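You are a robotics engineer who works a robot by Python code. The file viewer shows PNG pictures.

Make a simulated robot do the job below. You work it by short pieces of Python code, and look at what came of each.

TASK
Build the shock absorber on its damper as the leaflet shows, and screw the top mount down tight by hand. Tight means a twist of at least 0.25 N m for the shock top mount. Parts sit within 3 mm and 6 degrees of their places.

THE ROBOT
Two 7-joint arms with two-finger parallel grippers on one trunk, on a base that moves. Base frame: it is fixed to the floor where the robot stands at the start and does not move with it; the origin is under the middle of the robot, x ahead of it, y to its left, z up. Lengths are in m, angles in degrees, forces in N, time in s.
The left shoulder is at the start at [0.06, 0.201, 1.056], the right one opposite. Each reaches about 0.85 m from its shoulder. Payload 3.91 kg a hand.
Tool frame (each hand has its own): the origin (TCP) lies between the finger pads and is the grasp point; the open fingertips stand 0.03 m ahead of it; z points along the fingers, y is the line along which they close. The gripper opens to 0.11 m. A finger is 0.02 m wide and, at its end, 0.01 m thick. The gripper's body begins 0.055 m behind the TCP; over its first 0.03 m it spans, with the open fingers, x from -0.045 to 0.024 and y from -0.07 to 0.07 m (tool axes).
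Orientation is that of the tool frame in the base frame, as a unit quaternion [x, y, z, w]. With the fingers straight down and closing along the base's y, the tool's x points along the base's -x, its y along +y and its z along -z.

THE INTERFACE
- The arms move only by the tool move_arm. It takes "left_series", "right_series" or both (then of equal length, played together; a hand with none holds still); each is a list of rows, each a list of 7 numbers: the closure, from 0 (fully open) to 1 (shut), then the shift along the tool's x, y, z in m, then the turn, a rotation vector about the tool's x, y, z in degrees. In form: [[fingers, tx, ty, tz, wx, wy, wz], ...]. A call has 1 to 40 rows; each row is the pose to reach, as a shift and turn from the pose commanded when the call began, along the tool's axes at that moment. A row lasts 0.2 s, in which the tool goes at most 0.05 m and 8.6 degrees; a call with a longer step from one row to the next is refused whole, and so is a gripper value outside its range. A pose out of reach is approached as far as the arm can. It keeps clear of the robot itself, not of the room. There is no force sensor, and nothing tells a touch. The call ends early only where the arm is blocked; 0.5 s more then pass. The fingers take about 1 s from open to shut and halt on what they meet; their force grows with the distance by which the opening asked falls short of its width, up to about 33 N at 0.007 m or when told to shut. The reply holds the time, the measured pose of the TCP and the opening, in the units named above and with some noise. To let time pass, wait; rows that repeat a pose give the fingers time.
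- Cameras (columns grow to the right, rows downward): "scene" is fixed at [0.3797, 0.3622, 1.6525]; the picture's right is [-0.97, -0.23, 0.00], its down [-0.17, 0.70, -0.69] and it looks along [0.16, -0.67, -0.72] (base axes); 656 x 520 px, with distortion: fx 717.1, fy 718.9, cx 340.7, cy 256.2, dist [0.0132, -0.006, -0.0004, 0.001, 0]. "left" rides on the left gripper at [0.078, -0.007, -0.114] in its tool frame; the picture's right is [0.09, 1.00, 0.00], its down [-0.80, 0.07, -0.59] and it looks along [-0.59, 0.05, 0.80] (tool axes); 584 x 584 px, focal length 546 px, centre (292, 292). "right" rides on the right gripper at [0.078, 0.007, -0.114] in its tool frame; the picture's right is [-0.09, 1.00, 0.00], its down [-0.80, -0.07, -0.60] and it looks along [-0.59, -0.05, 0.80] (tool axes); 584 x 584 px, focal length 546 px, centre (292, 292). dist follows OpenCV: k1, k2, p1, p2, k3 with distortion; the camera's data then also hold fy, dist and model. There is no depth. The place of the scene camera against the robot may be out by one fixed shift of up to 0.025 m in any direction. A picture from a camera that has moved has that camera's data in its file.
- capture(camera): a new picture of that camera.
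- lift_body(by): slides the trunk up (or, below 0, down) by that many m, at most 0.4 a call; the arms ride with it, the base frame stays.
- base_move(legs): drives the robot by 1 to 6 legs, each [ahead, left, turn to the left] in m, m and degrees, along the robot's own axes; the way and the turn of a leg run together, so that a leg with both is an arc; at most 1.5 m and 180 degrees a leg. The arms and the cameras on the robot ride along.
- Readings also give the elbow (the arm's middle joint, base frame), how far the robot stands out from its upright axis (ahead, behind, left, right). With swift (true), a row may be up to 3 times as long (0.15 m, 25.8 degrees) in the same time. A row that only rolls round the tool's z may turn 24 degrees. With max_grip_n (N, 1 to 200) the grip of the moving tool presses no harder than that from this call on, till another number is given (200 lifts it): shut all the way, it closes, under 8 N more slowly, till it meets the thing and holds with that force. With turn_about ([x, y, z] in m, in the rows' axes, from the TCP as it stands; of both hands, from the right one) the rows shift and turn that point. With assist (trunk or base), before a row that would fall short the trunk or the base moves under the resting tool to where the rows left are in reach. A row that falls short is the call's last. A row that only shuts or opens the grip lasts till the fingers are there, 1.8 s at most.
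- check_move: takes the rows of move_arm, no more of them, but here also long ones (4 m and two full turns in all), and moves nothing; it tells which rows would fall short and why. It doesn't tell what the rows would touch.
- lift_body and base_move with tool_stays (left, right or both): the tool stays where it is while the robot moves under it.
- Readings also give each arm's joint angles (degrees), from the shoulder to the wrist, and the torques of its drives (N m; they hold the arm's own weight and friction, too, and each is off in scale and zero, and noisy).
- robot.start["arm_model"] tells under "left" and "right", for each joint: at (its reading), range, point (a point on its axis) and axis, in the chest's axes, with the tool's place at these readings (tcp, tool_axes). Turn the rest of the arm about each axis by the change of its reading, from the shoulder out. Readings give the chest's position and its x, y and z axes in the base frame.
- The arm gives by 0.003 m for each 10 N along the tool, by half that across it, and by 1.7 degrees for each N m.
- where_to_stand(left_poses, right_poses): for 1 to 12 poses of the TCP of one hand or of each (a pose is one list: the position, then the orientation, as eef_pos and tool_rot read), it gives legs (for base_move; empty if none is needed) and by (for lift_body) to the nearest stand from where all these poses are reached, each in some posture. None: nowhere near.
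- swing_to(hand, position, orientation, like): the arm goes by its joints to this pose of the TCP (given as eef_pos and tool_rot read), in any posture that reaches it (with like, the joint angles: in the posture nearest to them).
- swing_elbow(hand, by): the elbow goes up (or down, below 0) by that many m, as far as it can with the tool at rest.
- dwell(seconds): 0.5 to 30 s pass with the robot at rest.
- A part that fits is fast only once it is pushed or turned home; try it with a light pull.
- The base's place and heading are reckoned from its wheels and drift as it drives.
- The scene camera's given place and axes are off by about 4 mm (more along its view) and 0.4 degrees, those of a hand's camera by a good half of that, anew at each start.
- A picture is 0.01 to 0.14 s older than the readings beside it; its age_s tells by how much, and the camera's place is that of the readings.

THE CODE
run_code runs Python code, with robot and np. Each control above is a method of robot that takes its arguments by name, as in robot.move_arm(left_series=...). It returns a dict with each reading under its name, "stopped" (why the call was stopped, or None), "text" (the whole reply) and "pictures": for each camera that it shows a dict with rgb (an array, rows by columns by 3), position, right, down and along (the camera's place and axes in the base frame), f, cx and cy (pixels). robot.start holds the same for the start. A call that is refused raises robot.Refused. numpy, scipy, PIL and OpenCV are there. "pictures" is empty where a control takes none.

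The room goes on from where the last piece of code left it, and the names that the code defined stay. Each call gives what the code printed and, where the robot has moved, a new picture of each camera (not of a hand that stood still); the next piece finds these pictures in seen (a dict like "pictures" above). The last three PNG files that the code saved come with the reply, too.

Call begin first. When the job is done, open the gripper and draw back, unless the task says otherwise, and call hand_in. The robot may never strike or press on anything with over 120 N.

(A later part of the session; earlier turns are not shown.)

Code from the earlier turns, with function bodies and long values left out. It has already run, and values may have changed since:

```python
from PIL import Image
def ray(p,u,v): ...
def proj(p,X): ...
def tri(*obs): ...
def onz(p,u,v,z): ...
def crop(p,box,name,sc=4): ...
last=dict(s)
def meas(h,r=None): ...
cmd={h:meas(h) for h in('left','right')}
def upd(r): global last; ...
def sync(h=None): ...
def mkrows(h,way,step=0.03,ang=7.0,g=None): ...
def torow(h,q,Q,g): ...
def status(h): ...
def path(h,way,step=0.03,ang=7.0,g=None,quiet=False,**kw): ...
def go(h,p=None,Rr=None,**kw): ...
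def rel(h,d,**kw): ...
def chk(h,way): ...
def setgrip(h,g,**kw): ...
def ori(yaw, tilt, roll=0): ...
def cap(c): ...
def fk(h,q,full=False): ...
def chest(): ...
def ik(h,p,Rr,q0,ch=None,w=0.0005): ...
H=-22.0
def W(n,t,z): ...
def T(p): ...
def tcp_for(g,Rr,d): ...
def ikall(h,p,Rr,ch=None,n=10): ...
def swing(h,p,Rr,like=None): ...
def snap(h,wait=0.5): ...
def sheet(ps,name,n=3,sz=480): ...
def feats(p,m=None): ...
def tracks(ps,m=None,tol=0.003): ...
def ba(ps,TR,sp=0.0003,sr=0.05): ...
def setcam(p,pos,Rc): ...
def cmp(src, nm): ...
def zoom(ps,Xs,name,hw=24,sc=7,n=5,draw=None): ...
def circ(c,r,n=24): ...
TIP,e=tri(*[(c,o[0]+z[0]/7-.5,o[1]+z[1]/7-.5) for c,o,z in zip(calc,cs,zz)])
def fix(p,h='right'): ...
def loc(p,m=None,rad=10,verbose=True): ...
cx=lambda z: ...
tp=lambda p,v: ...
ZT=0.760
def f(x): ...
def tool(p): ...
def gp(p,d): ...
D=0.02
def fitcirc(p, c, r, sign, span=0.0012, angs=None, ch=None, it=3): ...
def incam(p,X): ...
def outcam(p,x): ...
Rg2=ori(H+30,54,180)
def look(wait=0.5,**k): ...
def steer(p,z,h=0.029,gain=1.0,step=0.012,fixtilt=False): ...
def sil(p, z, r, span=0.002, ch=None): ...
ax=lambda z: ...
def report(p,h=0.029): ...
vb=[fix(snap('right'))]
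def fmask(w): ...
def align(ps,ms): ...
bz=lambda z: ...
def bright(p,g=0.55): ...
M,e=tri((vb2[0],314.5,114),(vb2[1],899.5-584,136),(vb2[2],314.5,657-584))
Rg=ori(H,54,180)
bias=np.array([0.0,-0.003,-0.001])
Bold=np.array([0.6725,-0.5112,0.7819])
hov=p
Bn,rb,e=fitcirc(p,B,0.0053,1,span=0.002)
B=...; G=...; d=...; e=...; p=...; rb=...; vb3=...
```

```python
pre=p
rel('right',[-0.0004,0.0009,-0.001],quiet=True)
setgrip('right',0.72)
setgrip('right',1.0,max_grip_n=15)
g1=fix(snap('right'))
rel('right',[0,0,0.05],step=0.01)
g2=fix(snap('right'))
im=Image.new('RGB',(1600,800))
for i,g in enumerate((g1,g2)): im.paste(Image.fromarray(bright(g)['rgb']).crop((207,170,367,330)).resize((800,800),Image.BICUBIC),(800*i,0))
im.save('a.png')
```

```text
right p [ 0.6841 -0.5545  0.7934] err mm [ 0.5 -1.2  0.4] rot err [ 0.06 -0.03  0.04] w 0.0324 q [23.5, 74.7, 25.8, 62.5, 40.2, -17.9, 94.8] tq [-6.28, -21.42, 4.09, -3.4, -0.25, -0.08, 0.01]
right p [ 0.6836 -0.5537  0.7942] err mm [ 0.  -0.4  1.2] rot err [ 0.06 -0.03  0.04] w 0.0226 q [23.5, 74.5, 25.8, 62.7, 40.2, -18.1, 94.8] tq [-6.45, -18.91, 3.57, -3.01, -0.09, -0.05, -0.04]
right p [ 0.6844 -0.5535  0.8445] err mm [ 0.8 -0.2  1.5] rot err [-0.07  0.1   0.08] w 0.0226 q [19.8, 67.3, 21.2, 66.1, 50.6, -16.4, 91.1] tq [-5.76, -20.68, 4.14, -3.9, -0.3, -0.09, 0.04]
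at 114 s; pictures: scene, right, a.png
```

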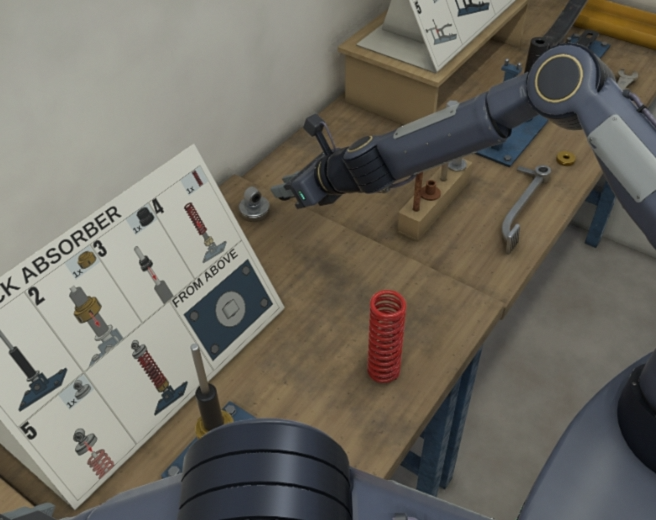

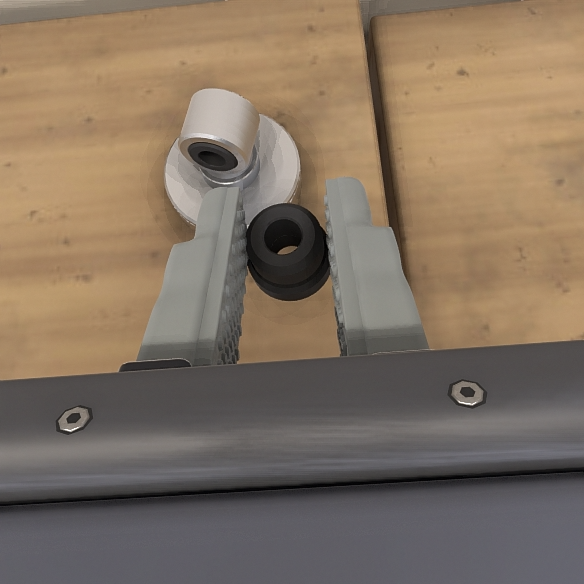

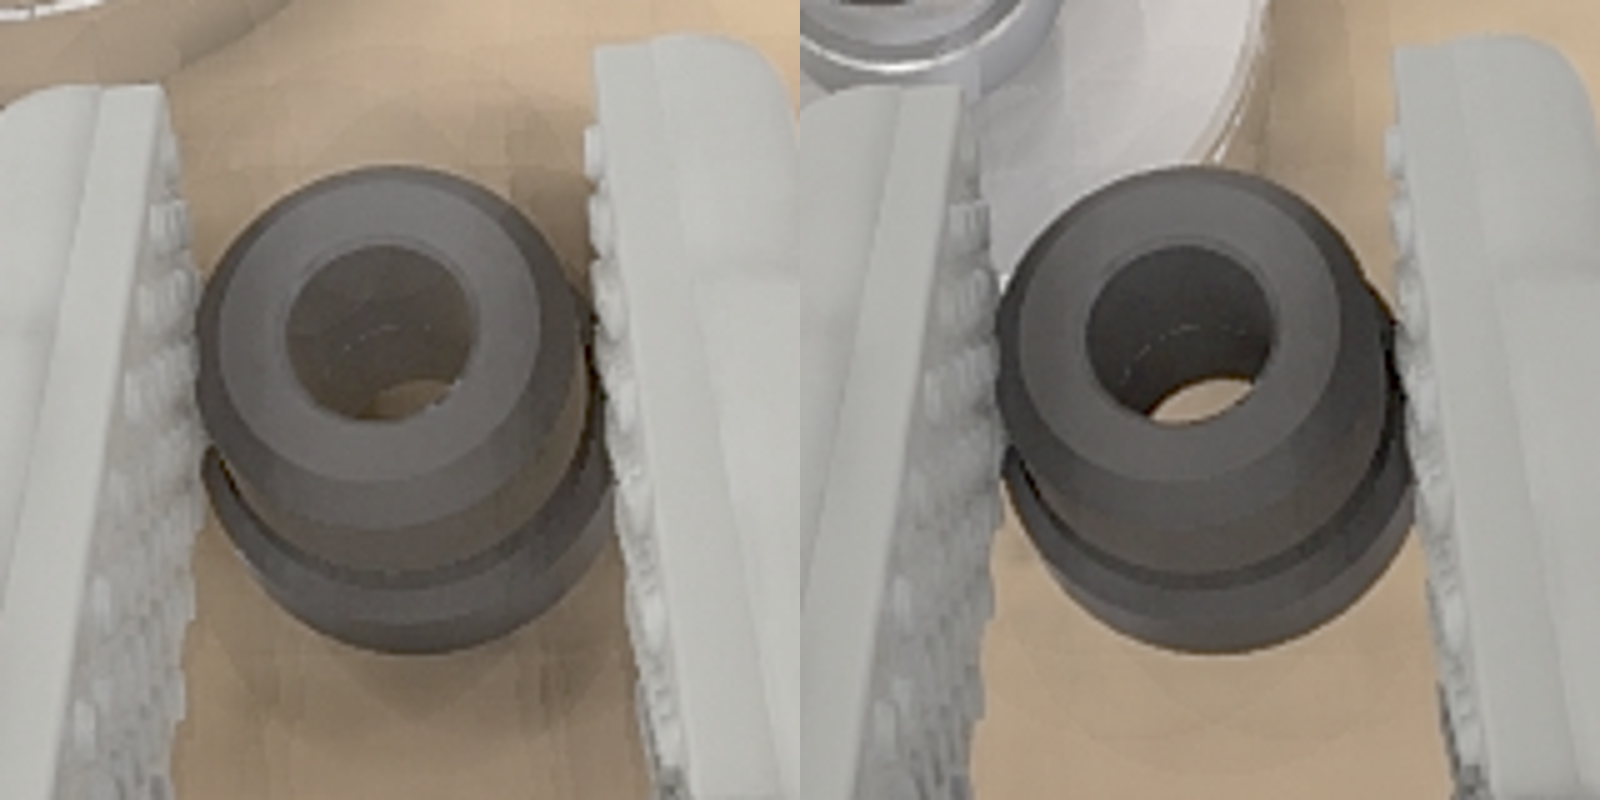

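```python
def stoppose(p,c0):
    t,r1,e1=fitcirc(p,c0,0.00536,1,span=0.0012)
    t2,r2,e2=fitcirc(p,t,0.009,-1,span=0.0007)
    v=np.degrees(np.arctan2(*(p['position']-t)[[1,0]]))
    b,r3,e3=fitcirc(p,t-[0,0,0.0204],0.013,1,span=0.0015,angs=v+np.arange(-62,63,4))
    print('top',t,r1,e1,r2,e2,'bottom-top (n,t) mm',T(b-t)*1000,r3,e3);return t,b
stoppose(pre,B)
stoppose(g1,onz(g1,283,236.5,0.7819))
zz=0.7819+g2['position'][2]-g1['position'][2];stoppose(g2,onz(g2,283,236.5,zz))
```

```text
top [ 0.6977 -0.5572  0.7819] 0.005370299185555837 0.049135828857181305 0.009046198737811572 0.025952433054371102 bottom-top (n,t) mm [  0.1925  -0.0629 -20.4   ] 0.012977393699221082 0.00604766147039703
top [ 0.698  -0.5556  0.7819] 0.005320363637543372 0.05835598665745491 0.008994726651119495 0.08149558783335492 bottom-top (n,t) mm [  0.0882  -0.8659 -20.4   ] 0.012823462284646666 0.005088548796391458
top [ 0.6983 -0.5556  0.8321] 0.005286468924486128 0.056170235618656444 0.008994427950086667 0.05953899848535563 bottom-top (n,t) mm [  0.1476  -0.87   -20.4   ] 0.01287695601624403 0.005786926676232089
at 114 s; pictures: none, as the robot has not moved
```

```python
rel('right',[0,0,-0.0497],step=0.008)
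setgrip('right',0.70)
rel('right',[0,0,0.0015],quiet=True)
p=fix(snap('right'));pre=p
t,b=stoppose(p,onz(p,283,239,0.7819));print('grip pt rel',T(gp(p,D)-[t[0],t[1],0.7838])*1000)
```

```text
right p [ 0.6854 -0.5527  0.7948] err mm [1.8 0.6 1.5] rot err [0.08 0.07 0.03] w 0.0226 q [23.5, 74.5, 25.9, 62.8, 40.6, -18.2, 94.3] tq [-5.58, -20.62, 4.01, -2.81, -0.22, -0.17, 0.03]
right p [ 0.6845 -0.5531  0.7933] err mm [ 0.9  0.2 -0. ] rot err [0.08 0.07 0.03] w 0.0328 q [23.4, 74.6, 25.9, 62.7, 40.7, -18.3, 94.3] tq [-5.95, -21.47, 4.31, -3.09, -0.29, -0.11, 0.02]
top [ 0.6979 -0.5557  0.7819] 0.005357980273021213 0.04966754701269966 0.009066931791193977 0.026463821697295282 bottom-top (n,t) mm [  0.1234  -0.1171 -20.4   ] 0.012985247114014262 0.004997852538839512
grip pt rel [0.4824 0.1697 2.113 ]
at 118 s; pictures: scene, right
```

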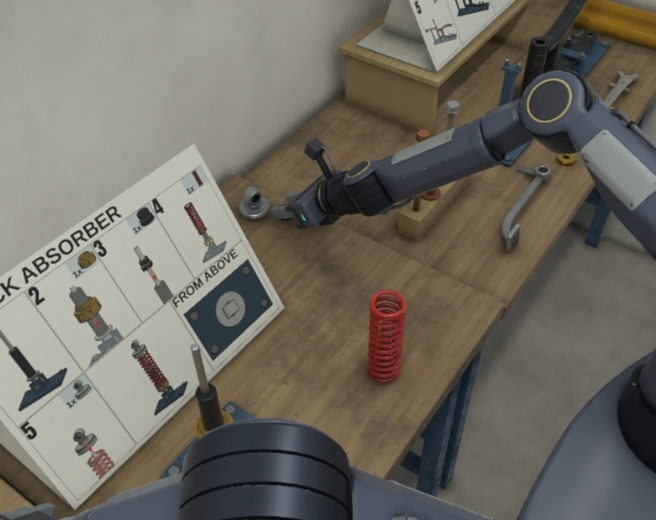

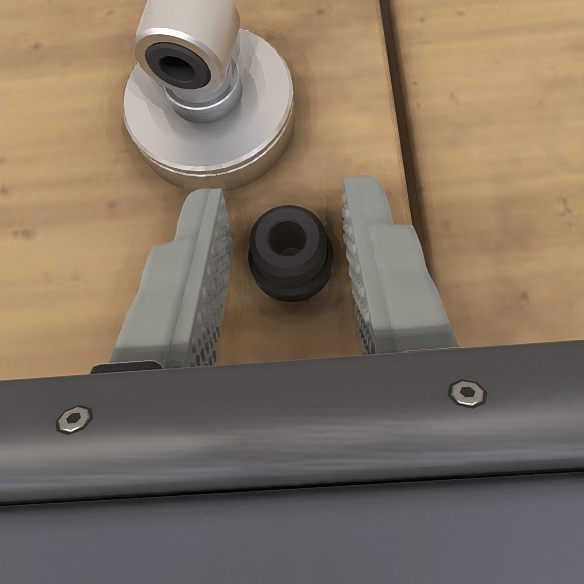

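```python
setgrip('right',1.0,max_grip_n=15)
g1=fix(snap('right'));t,b=stoppose(g1,onz(g1,284,238,0.7819))
im=Image.new('RGB',(1600,800))
for i,g in enumerate((pre,g1)): im.paste(Image.fromarray(bright(g)['rgb']).crop((207,170,367,330)).resize((800,800),Image.BICUBIC),(800*i,0))
im.save('a.png')
```

```text
right p [ 0.6853 -0.5528  0.7962] err mm [1.7 0.5 1.4] rot err [-0.32 -0.11 -0.02] w 0.0209 q [23.8, 74.6, 26.6, 63.0, 39.4, -18.7, 94.7] tq [-5.66, -20.79, 4.52, -3.15, -0.32, -0.16, 0.05]
top [ 0.698  -0.5555  0.7819] 0.005372021894345565 0.053533078698583814 0.009124717560934867 0.028046456816051453 bottom-top (n,t) mm [  0.1054   0.0443 -20.4   ] 0.013002318269207875 0.04591894568721326
at 120 s; pictures: scene, right, a.png
```

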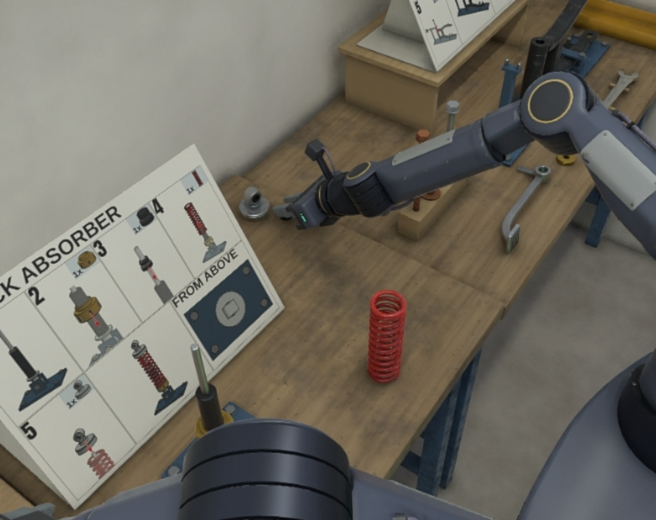

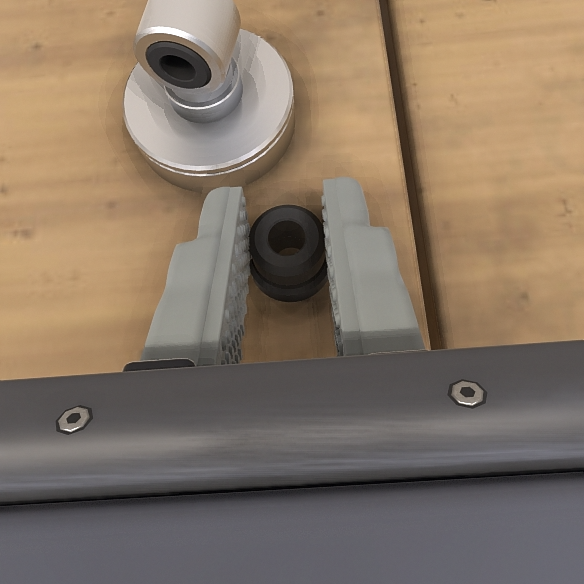

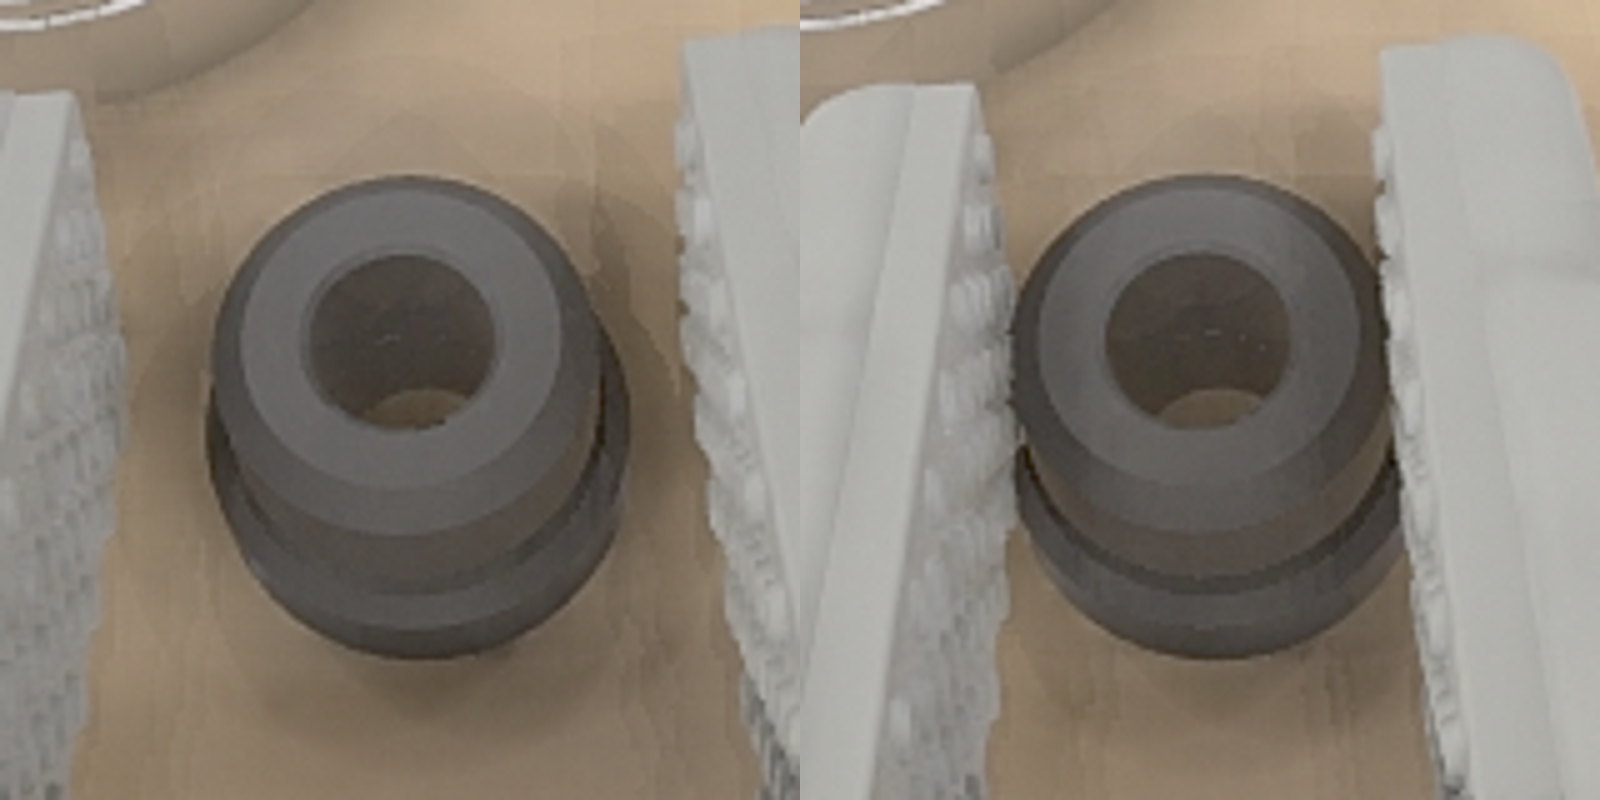

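```python
held_top=incam(g1,t);held_ax=g1['Rc'].inv().apply([0,0,1.0])
rel('right',[0,0,0.05],step=0.012,quiet=True)
dm=T(ax(1.0));yl=-62
pl=W(dm[0]-0.155*np.cos(np.radians(yl)),dm[1]-0.155*np.sin(np.radians(yl)),1.025);Rl=ori(H+yl,58,0)
chk('left',[(pl,Rl)]);go('left',pl,Rl)
way=[(W(0.74,-0.24,1.0),Rg),(W(0.62,-0.10,1.08),ori(H+15,54,180)),(tcp_for(ax(1.055)+[0.002,-0.0035,0],Rg2,D),Rg2)]
chk('right',way)
path('right',way)
p=look();report(p,0.0219)
print(stoppose(p,outcam(p,held_top)),outcam(p,held_top))
l=fix(snap('left',0),'left')
zoom([l],ax(1.02),'a.png',hw=70,sc=6,n=1)
```

```text
every row is in reach
left p [0.6323 0.0799 1.0253] err mm [-1.2  1.8  0.3] rot err [ 0.06 -0.28  0.18] w 0.11 q [16.9, 22.7, -21.5, 97.2, 53.2, 71.3, -126.6] tq [-4.65, -10.69, 0.7, -5.93, 1.02, 0.54, -0.03]
every row is in reach
right p [ 0.6361 -0.0798  1.067 ] err mm [0.2 1.8 0.2] rot err [-0.05 -0.11 -0.06] w 0.0209 q [-21.7, 47.8, 31.6, 91.0, 82.0, -37.3, 78.1] tq [-3.94, -16.4, 3.98, -5.06, -0.5, 0.22, 0.0]
loc 110 in 97 med 0.17 d mm [ 0.5  0.1 -0.2] deg [ 0.03 -0.    0.02]
bottom off mm [0.38 0.15] z 1.0303 top off [ 0.43 -0.01] tilt deg [ 0.13 -0.43]
top [ 0.6504 -0.0758  1.0522] 0.005306093520528467 0.047291633323329196 0.009127709363567257 0.02745706885319988 bottom-top (n,t) mm [ -0.0318   0.1022 -20.4   ] 0.013034029889926598 0.0044087235981354195
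(array([ 0.6504, -0.0758,  1.0522]), array([ 0.6504, -0.0757,  1.0318])) [ 0.6503 -0.0758  1.0522]
at 129 s; pictures: scene, right, left, a.png
```

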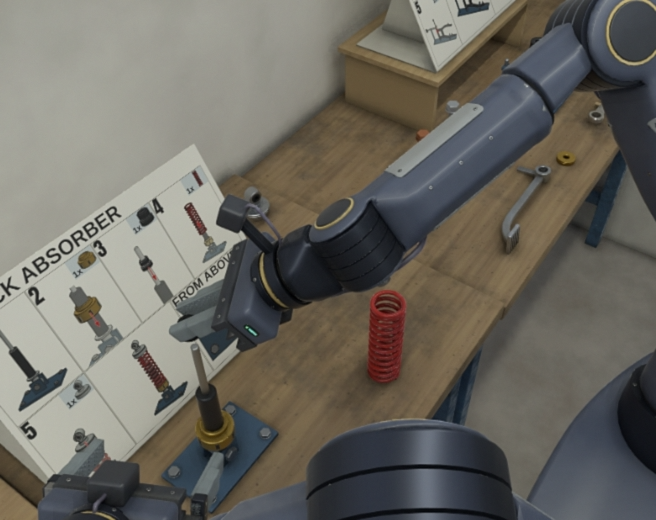

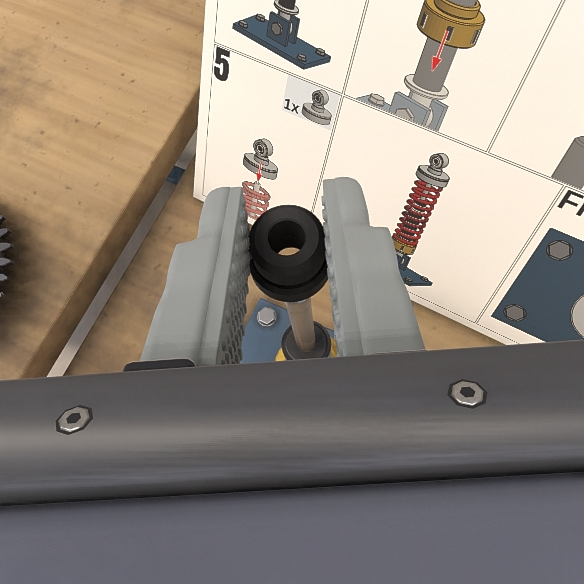

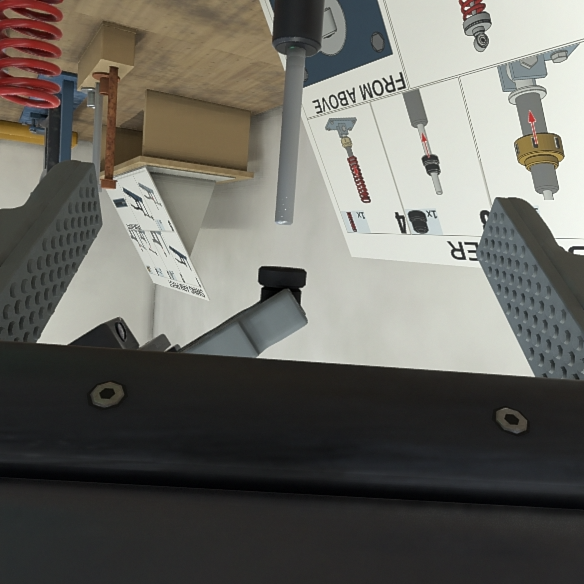

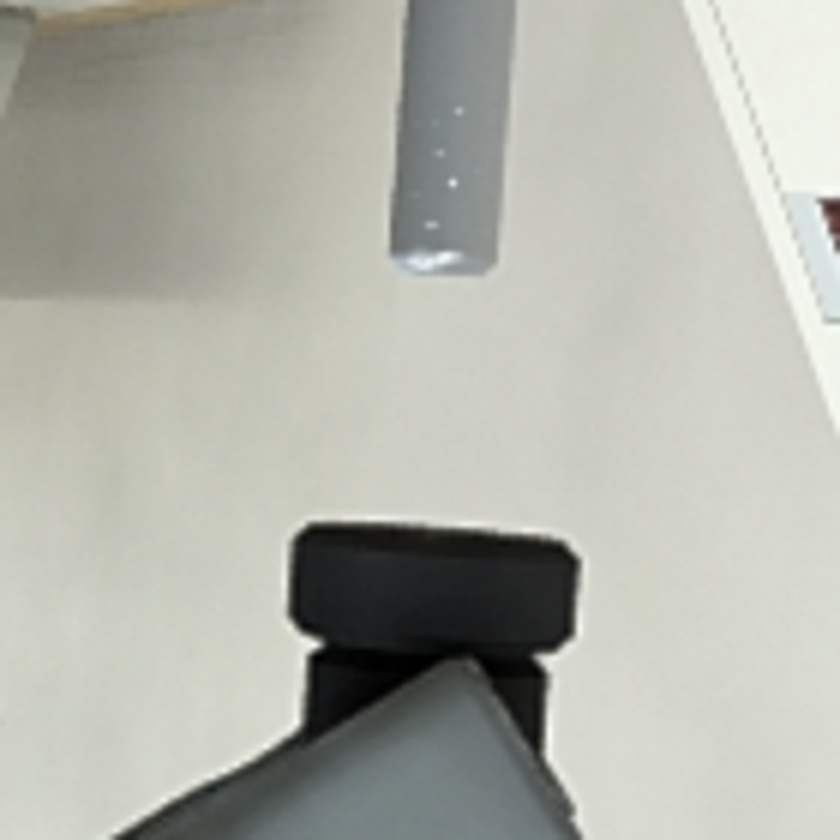

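```python
def lside(l,zs_r,zpart,rpart,span=0.004):
    o=[(z,)+sil(l,z,0.005,span=span) for z in zs_r];o=[a for a in o if abs(a[2]-10)<1.0]
    k=np.polyfit([a[0] for a in o],[a[1] for a in o],1)
    out=[(round(a[0]-np.polyval(k,z),2),a[1]) for z in zpart for a in[sil(l,z,rpart,span=span)]]
    print('rod',[(a[0],float(a[1]),float(a[2])) for a in o],'part off/width',[(float(a),float(b)) for a,b in out],'dir',o[0][3]);return out,o[0][3]
print(proj(l,TIP))
lside(l,[0.95,0.96,0.97,0.98,0.99,1.0],[1.033,1.034,1.035,1.036],0.013)
P,Q=cmd['right'];b,t,a=report(p,0.0219)
go('right',P+[-0.0011,-0.0002,1.0115-b[2]],Q,step=0.006)
p=look();b,t,a=report(p,0.0219)
l=fix(snap('left',0),'left');lside(l,[0.95,0.96,0.97,0.98,0.99,1.0],b[2]+np.array([0.003,0.004,0.005,0.006]),0.013)
print([sil(p,z,0.005)[:2] for z in(0.95,0.94,0.93)])
zoom([l],ax(1.015),'a.png',hw=50,sc=8,n=1)
zoom([bright(p)],ax(1.02),'b.png',hw=80,sc=5,n=1,draw=np.r_[circ(ax(1.0076),0.0035,12),circ(b,0.0053,12)])
```

```text
[280.3209 225.295 ]
rod [(0.95, 1.1, 10.0), (0.96, 1.0, 9.6), (0.97, 0.95, 9.7), (0.98, 0.8, 9.6), (0.99, 0.85, 9.7), (1.0, 0.8, 9.8)] part off/width [(1.28, 25.9), (1.24, 25.8), (1.24, 25.8), (1.3, 25.7)] dir [0.99 0.13]
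bottom off mm [0.38 0.15] z 1.0303 top off [ 0.43 -0.01] tilt deg [ 0.13 -0.43]
right p [ 0.6342 -0.0801  1.0488] err mm [-0.6  1.7  0.8] rot err [-0.05 -0.11 -0.06] w 0.0209 q [-20.9, 49.2, 31.6, 92.6, 77.2, -37.2, 82.5] tq [-4.34, -15.75, 3.85, -4.96, -0.55, 0.09, 0.04]
loc 113 in 93 med 0.19 d mm [ 0.3 -1.1 -1. ] deg [ 0.1  -0.11 -0.01]
bottom off mm [-1.69 -0.4 ] z 1.0121 top off [-1.66 -0.56] tilt deg [ 0.08 -0.41]
rod [(0.95, 1.1, 10.0), (0.96, 0.95, 9.5), (0.97, 1.0, 9.6), (0.98, 0.85, 9.7), (0.99, 0.85, 9.7), (1.0, 0.85, 9.7)] part off/width [(-0.74, 25.8), (-0.78, 25.7), (-0.73, 25.6), (-0.67, 25.7)] dir [0.99 0.13]
[(np.float64(-0.72), np.float64(11.75)), (np.float64(0.13), np.float64(10.05)), (np.float64(0.05), np.float64(10.2))]
at 131 s; pictures: scene, right, a.png, b.png
```

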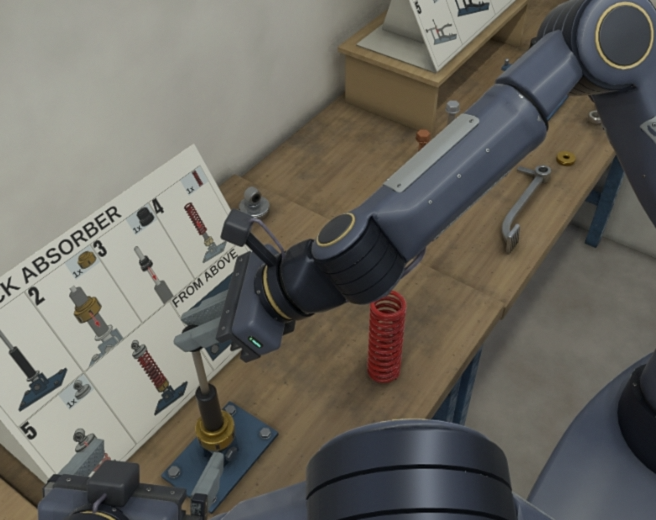

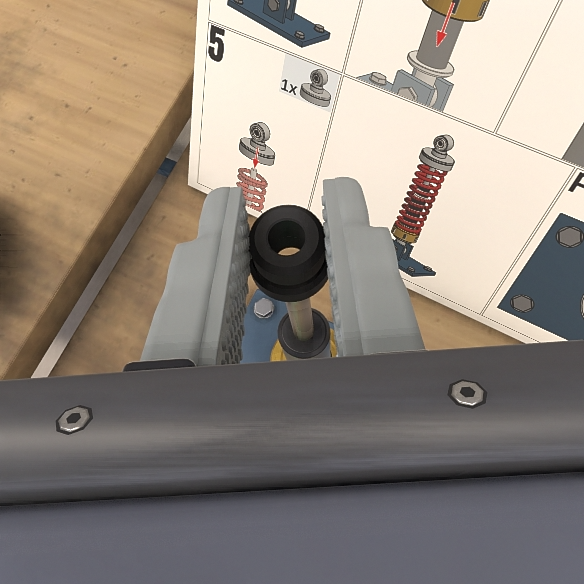

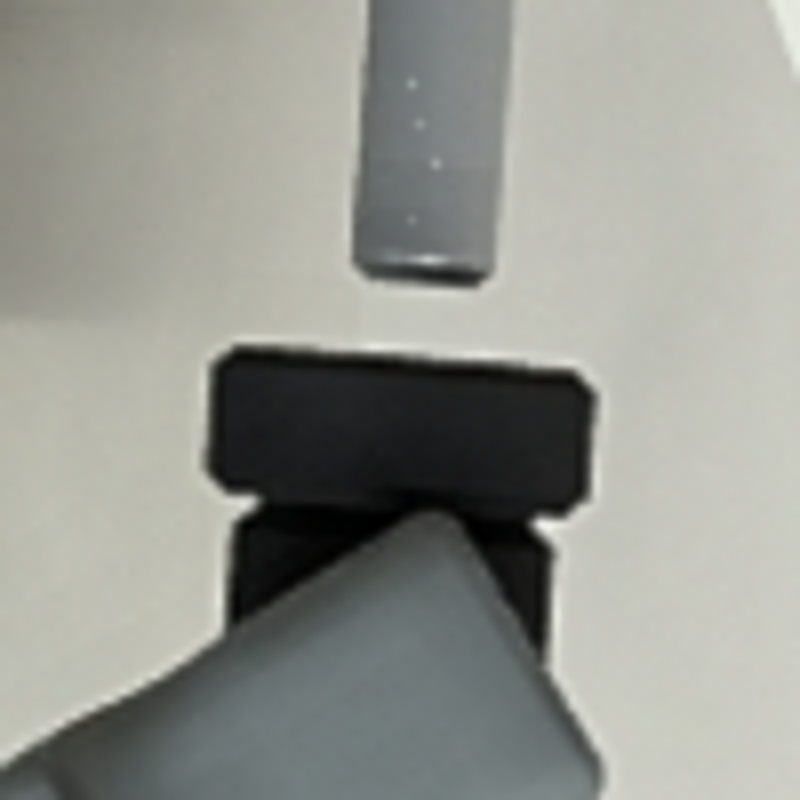

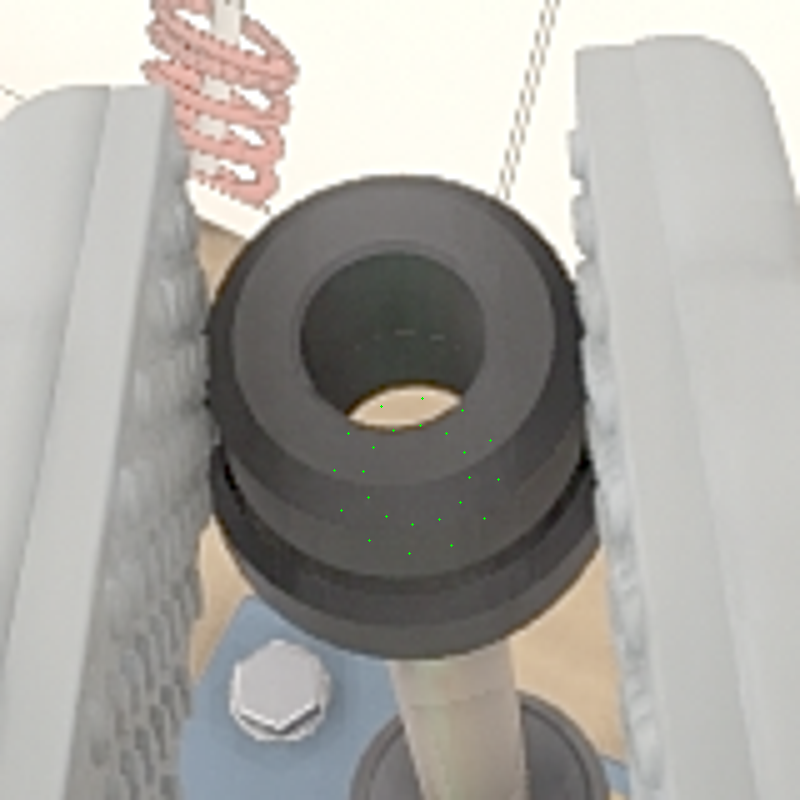

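```python
def both(h=0.0219,rp=0.013,dz=(0.003,0.004,0.005,0.006),zr=(0.93,0.94,0.95,0.96,0.97)):
    global p,l
    p=look();b,t,a=report(p,h)
    l=fix(snap('left',0),'left');o,u=lside(l,zr,b[2]+np.array(dz),rp)
    return b,np.median([x[0] for x in o])
rel('right',[0.0007,0.0004,-0.002],quiet=True)
b,ox=both(zr=(0.95,0.96,0.97,0.98,0.99,1.0));oy=(b-ax(b[2]))[1]*1000
if abs(ox)<0.7 and abs(oy)<0.7:
    rel('right',[-ox/2000,-oy/2000,-0.008],step=0.0015)
    b,ox=both()
    print(stoppose(p,outcam(p,held_top)))
zoom([l],ax(1.005),'a.png',hw=50,sc=8,n=1)
```

```text
loc 117 in 99 med 0.17 d mm [-0.6  0.1 -0.7] deg [ 0.04 -0.11  0.1 ]
bottom off mm [-1.02  0.21] z 1.0106 top off [-0.99  0.05] tilt deg [ 0.07 -0.41]
rod [(0.95, 1.05, 10.1), (0.96, 0.95, 9.5), (0.97, 0.95, 9.7), (0.98, 0.85, 9.7), (0.99, 0.85, 9.7), (1.0, 0.85, 9.7)] part off/width [(0.04, 25.8), (0.04, 25.8), (-0.0, 25.9), (-0.0, 25.9)] dir [0.99 0.13]
right p [ 0.6346 -0.0798  1.039 ] err mm [-0.8  1.7  1. ] rot err [-0.   -0.11 -0.16] w 0.0209 q [-20.8, 50.2, 31.1, 93.1, 75.0, -37.0, 84.7] tq [-4.52, -15.68, 3.78, -4.98, -0.61, 0.03, 0.05]
loc 100 in 86 med 0.17 d mm [-0.2  0.2  0.3] deg [-0.05  0.    0.02]
bottom off mm [-1.05 -0.06] z 1.002 top off [-1.01 -0.22] tilt deg [ 0.11 -0.41]
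rod [(0.93, 1.35, 10.1), (0.94, 1.1, 9.6), (0.95, 1.1, 10.0), (0.96, 1.0, 9.6), (0.97, 0.95, 9.7)] part off/width [(0.09, 25.8), (0.05, 25.9), (0.11, 26.0), (0.07, 25.9)] dir [0.99 0.13]
top [ 0.6489 -0.0762  1.0239] 0.005328224981669634 0.046753366643053226 0.009127385629274216 0.02891935686101261 bottom-top (n,t) mm [ -0.0476   0.1165 -20.4   ] 0.013021452738636068 0.025794369523208897
(array([ 0.6489, -0.0762,  1.0239]), array([ 0.6489, -0.076 ,  1.0035]))
at 134 s; pictures: scene, right, a.png
```

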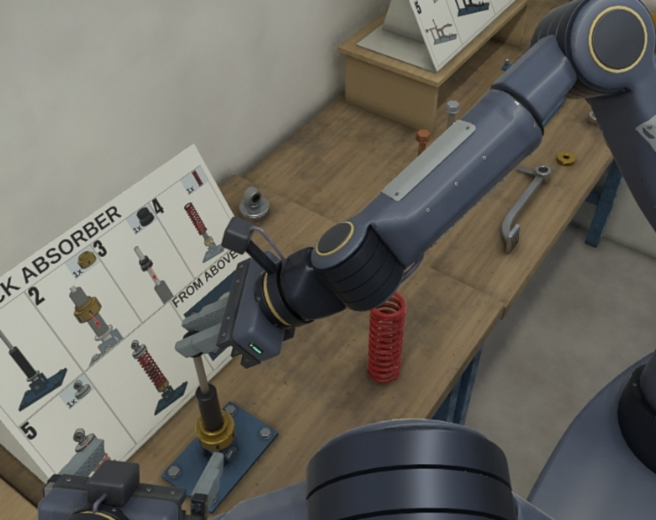

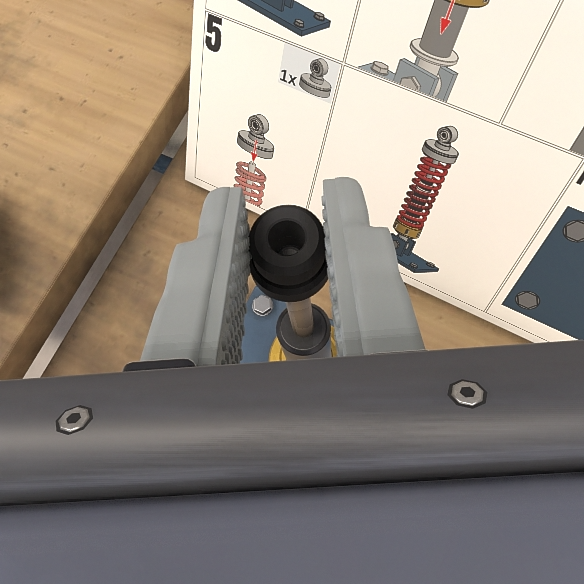

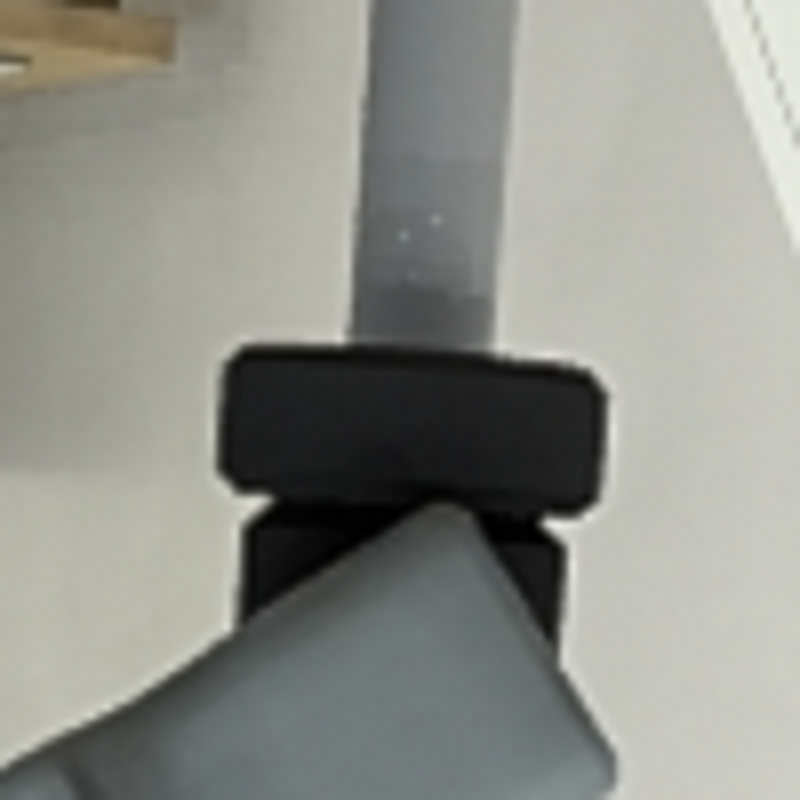

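```python
for dz in(0.015,0.03,0.035):
    rel('right',[0,0,-dz],step=0.004)
    p=look();b,t,a=report(p,0.0219)
rel('left',[0,0,-0.07])
l=fix(snap('left'),'left')
zoom([l],ax(0.925),'a.png',hw=50,sc=8,n=1)
```

```text
right p [ 0.6348 -0.0806  1.024 ] err mm [-0.6  0.9  1. ] rot err [-0.05 -0.11 -0.06] w 0.0209 q [-20.6, 51.7, 30.4, 93.7, 71.4, -36.8, 88.0] tq [-3.48, -16.42, 3.64, -4.69, -0.56, -0.05, 0.03]
loc 93 in 76 med 0.25 d mm [ 0.2 -0.8 -0.4] deg [-0.02  0.02  0.11]
bottom off mm [-0.46 -0.38] z 0.9867 top off [-0.4  -0.56] tilt deg [ 0.16 -0.48]
right p [ 0.635  -0.0807  0.9942] err mm [-0.4  0.8  1.2] rot err [ 0.05 -0.15  0.  ] w 0.0209 q [-19.7, 54.7, 29.7, 95.2, 63.8, -37.0, 94.6] tq [-2.03, -15.04, 2.31, -3.42, -0.15, -0.67, 0.02]
loc 82 in 71 med 0.2 d mm [ 0.8 -0.  -0.4] deg [-0.09  0.01  0.09]
bottom off mm [-0.87 -0.37] z 0.957 top off [-0.88 -0.56] tilt deg [-0.04 -0.52]
right p [ 0.6345 -0.0809  0.9589] err mm [-0.9  0.6  0.9] rot err [-0.16 -0.01 -0.1 ] w 0.0209 q [-18.6, 59.0, 29.1, 95.7, 56.2, -38.3, 100.4] tq [-2.43, -17.43, 2.94, -4.01, -0.41, -0.64, 0.03]
loc 54 in 47 med 0.29 d mm [ 1.4 -0.6 -1.5] deg [-0.04 -0.09  0.05]
bottom off mm [-0.65 -0.28] z 0.9216 top off [-0.61 -0.44] tilt deg [ 0.1  -0.42]
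left p [0.6327 0.0785 0.9582] err mm [-0.8  0.4  3.2] rot err [-0.03 -0.07  0.06] w 0.11 q [21.4, 30.9, -19.6, 98.9, 57.4, 67.5, -136.5] tq [-5.74, -12.84, 0.63, -5.43, 0.81, 0.69, 0.07]
at 143 s; pictures: scene, right, left, a.png
```

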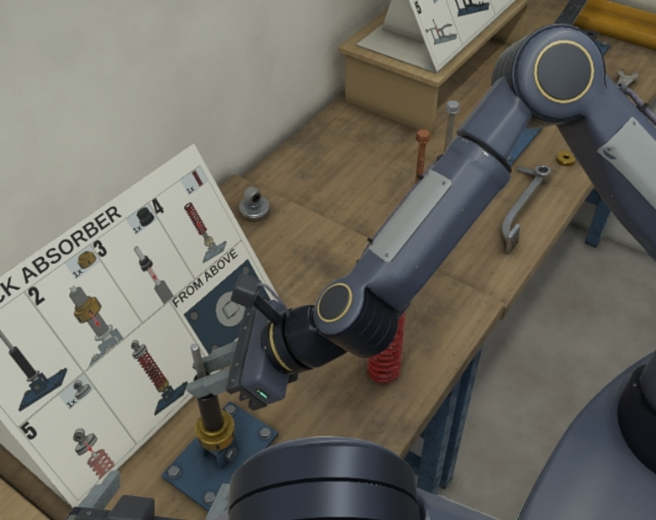

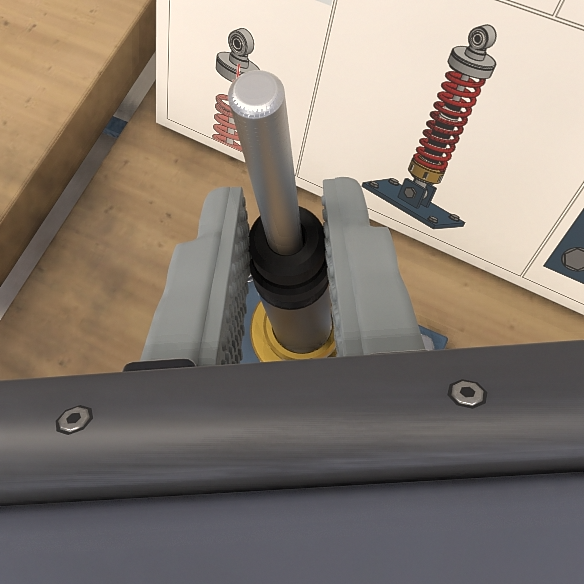

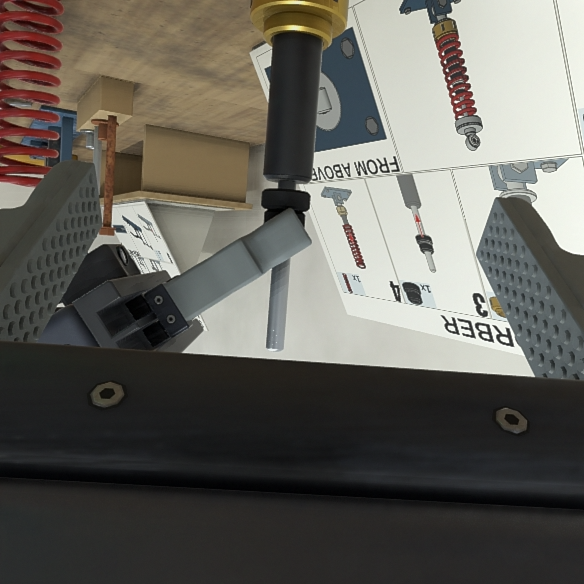

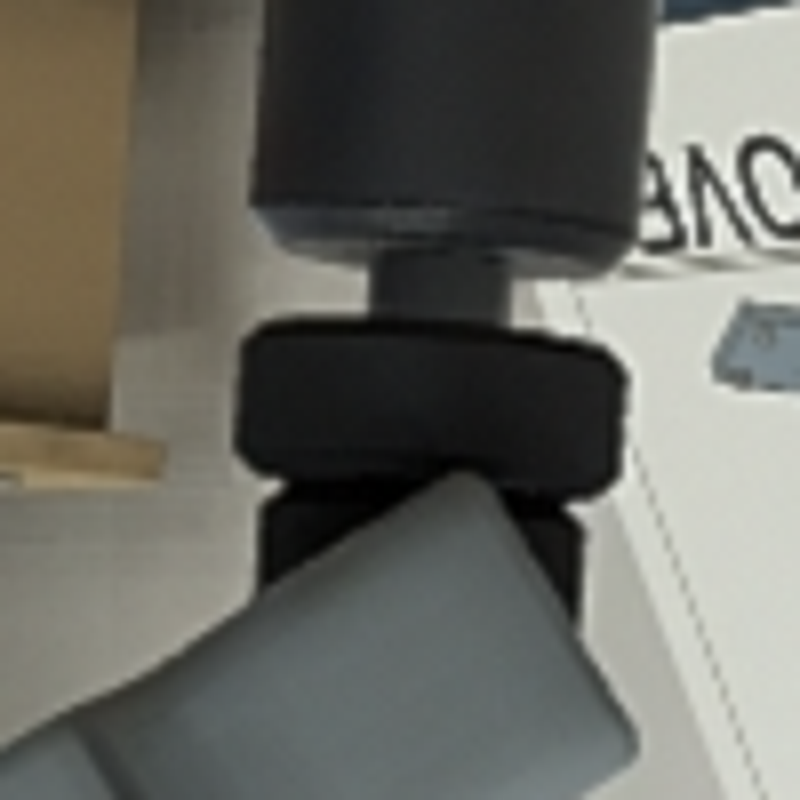

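```python
ls=[]
for dz in(0.005,0.0015,0.0015):
    rel('right',[0,0,-dz],step=0.002)
    p=look();report(p,0.0219)
    ls.append(fix(snap('left',0),'left'))
zoom([bright(x) for x in ls],ax(0.925),'a.png',hw=40,sc=7,n=3)
```

```text
right p [ 0.6344 -0.0807  0.9528] err mm [-1.   0.8 -0.2] rot err [-0.06 -0.01 -0.05] w 0.0209 q [-18.3, 59.5, 29.1, 95.8, 55.1, -38.4, 101.2] tq [-2.6, -16.42, 2.51, -4.15, -0.42, -0.74, 0.05]
loc 50 in 38 med 0.28 d mm [ 1.  -0.5 -1.1] deg [-0.05 -0.05  0.07]
bottom off mm [-0.62 -0.44] z 0.9171 top off [-0.57 -0.63] tilt deg [ 0.12 -0.5 ]
right p [ 0.6352 -0.0802  0.954 ] err mm [-0.2  1.3  2.5] rot err [-0.06 -0.01 -0.05] w 0.0209 q [-18.3, 59.6, 29.1, 95.8, 54.9, -38.5, 101.4] tq [-2.31, -15.35, 2.27, -3.79, -0.29, -0.78, 0.05]
loc 51 in 40 med 0.29 d mm [ 0.5 -0.6 -0.9] deg [-0.01 -0.1   0.04]
bottom off mm [-0.89 -0.39] z 0.9164 top off [-0.93 -0.56] tilt deg [-0.1  -0.45]
right p [ 0.635  -0.0802  0.9539] err mm [-0.4  1.3  3.9] rot err [ 0.02 -0.41  0.11] w 0.0209 q [-18.2, 59.7, 29.2, 96.0, 54.1, -38.7, 101.9] tq [-1.55, -13.1, 1.5, -2.18, 0.25, -0.61, 0.05]
loc 54 in 46 med 0.25 d mm [ 0.7 -0.4 -0.5] deg [-0.04 -0.04 -0.01]
bottom off mm [-0.78 -0.36] z 0.9164 top off [-0.91 -0.5 ] tilt deg [-0.35 -0.37]
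at 146 s; pictures: scene, right, a.png
```

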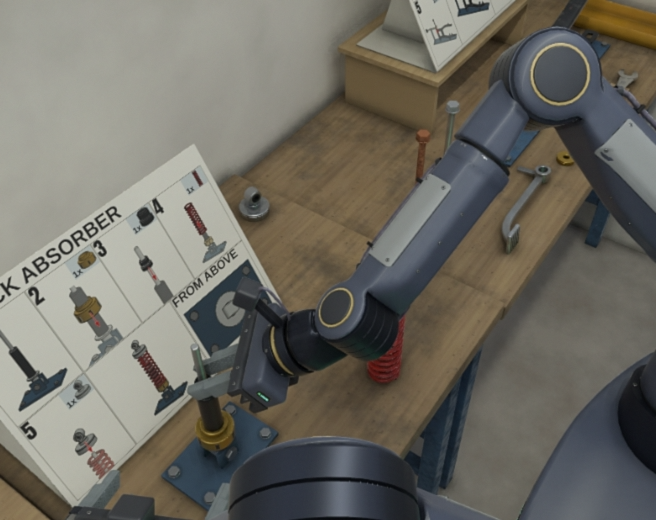

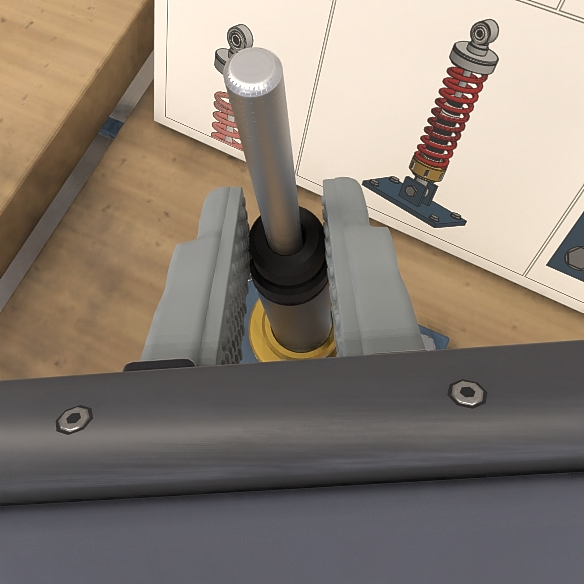

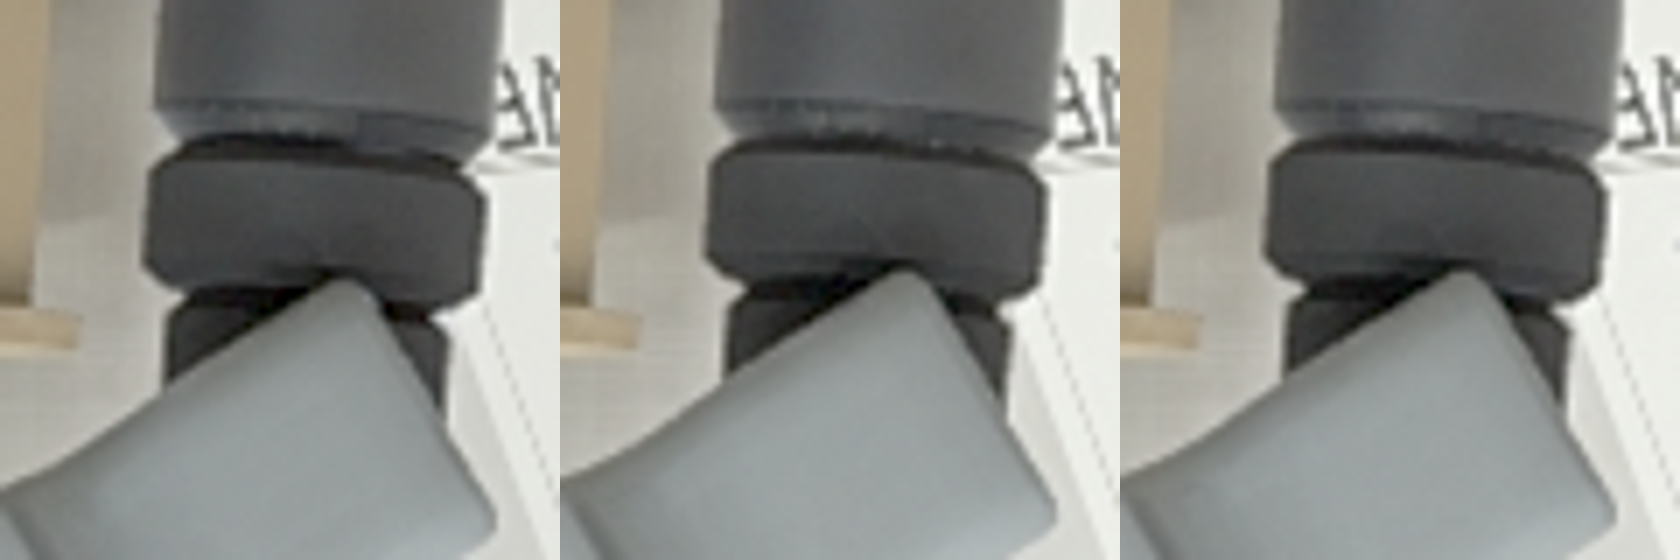

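```python
rel('right',[0,0,0.002],quiet=True)
setgrip('right',0.5)
P,Q=cmd['right']
path('right',[(P-Q.apply([0,0,0.06]),Q),(P-Q.apply([0,0,0.06])+[0,0,0.07],Q)],step=0.02)
l=fix(snap('left'),'left');zoom([l],ax(0.925),'b.png',hw=60,sc=5,n=1)
vs=[]
for g,y,t in [((0.52,-0.06,1.06),20,50),((0.49,-0.11,1.01),25,60),((0.455,-0.125,0.96),25,62)]:
    chk('right',[(W(*g),ori(H+y,t,180))])
    ok=go('right',W(*g),ori(H+y,t,180),g=0.2);vs.append(fix(snap('right')));print(T(last['right_elbow']))
    if not ok:break
sheet(vs,'a.png',2,584)
```

```text
right p [ 0.6352 -0.0817  0.9522] err mm [-0.2 -0.2  0.2] rot err [-0.11 -0.01  0.05] w 0.0551 q [-18.2, 59.7, 29.1, 95.9, 54.5, -38.6, 101.6] tq [-4.37, -16.68, 4.49, -3.71, -0.61, -0.24, 0.05]
right p [ 0.5863 -0.0877  1.0577] err mm [-1.1  0.5  0.5] rot err [-0.11 -0.01  0.05] w 0.0551 q [-20.1, 42.6, 33.0, 102.6, 75.5, -38.6, 88.6] tq [-4.24, -14.7, 4.05, -4.81, -0.48, -0.09, 0.01]
every row is in reach
right p [ 0.4585 -0.2496  1.0603] err mm [-1.2  0.8  0.3] rot err [-0.05 -0.05  0.21] w 0.0879 q [-1.4, 11.1, 30.2, 129.2, 83.7, -24.6, 87.0] tq [-2.23, -7.15, 1.99, -5.56, -0.27, -0.07, -0.02]
[ 0.2057 -0.3134  1.3705]
every row is in reach
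right p [ 0.4119 -0.2852  1.0094] err mm [-1.2  0.3 -0.6] rot err [-0.23 -0.26  0.17] w 0.0879 q [35.2, 15.6, 49.3, 145.4, 14.0, -31.0, 135.6] tq [-2.31, -8.52, 2.06, -3.72, -0.25, -0.6, -0.03]
[ 0.2153 -0.3606  1.3426]
right hand would fall short: row 1 (row 1: joint 4 at its end (1 is at the shoulder); short by 0.01 m and 0.0 degrees; the last pose is in reach with the trunk moved by -0.05 m; with assist the robot looks for a place from which the rows are in reach)
right p [ 0.3816 -0.2847  0.9681] err mm [6.6 1.6 8.1] rot err [-0.05  0.5   0.18] w 0.0879 q [38.5, 27.2, 45.3, 152.3, 4.5, -46.0, 133.5] tq [-2.22, -9.26, 2.35, -1.65, -0.48, -0.71, 0.0]
[ 0.2607 -0.3941  1.3063]
at 156 s; pictures: scene, right, b.png, a.png
```

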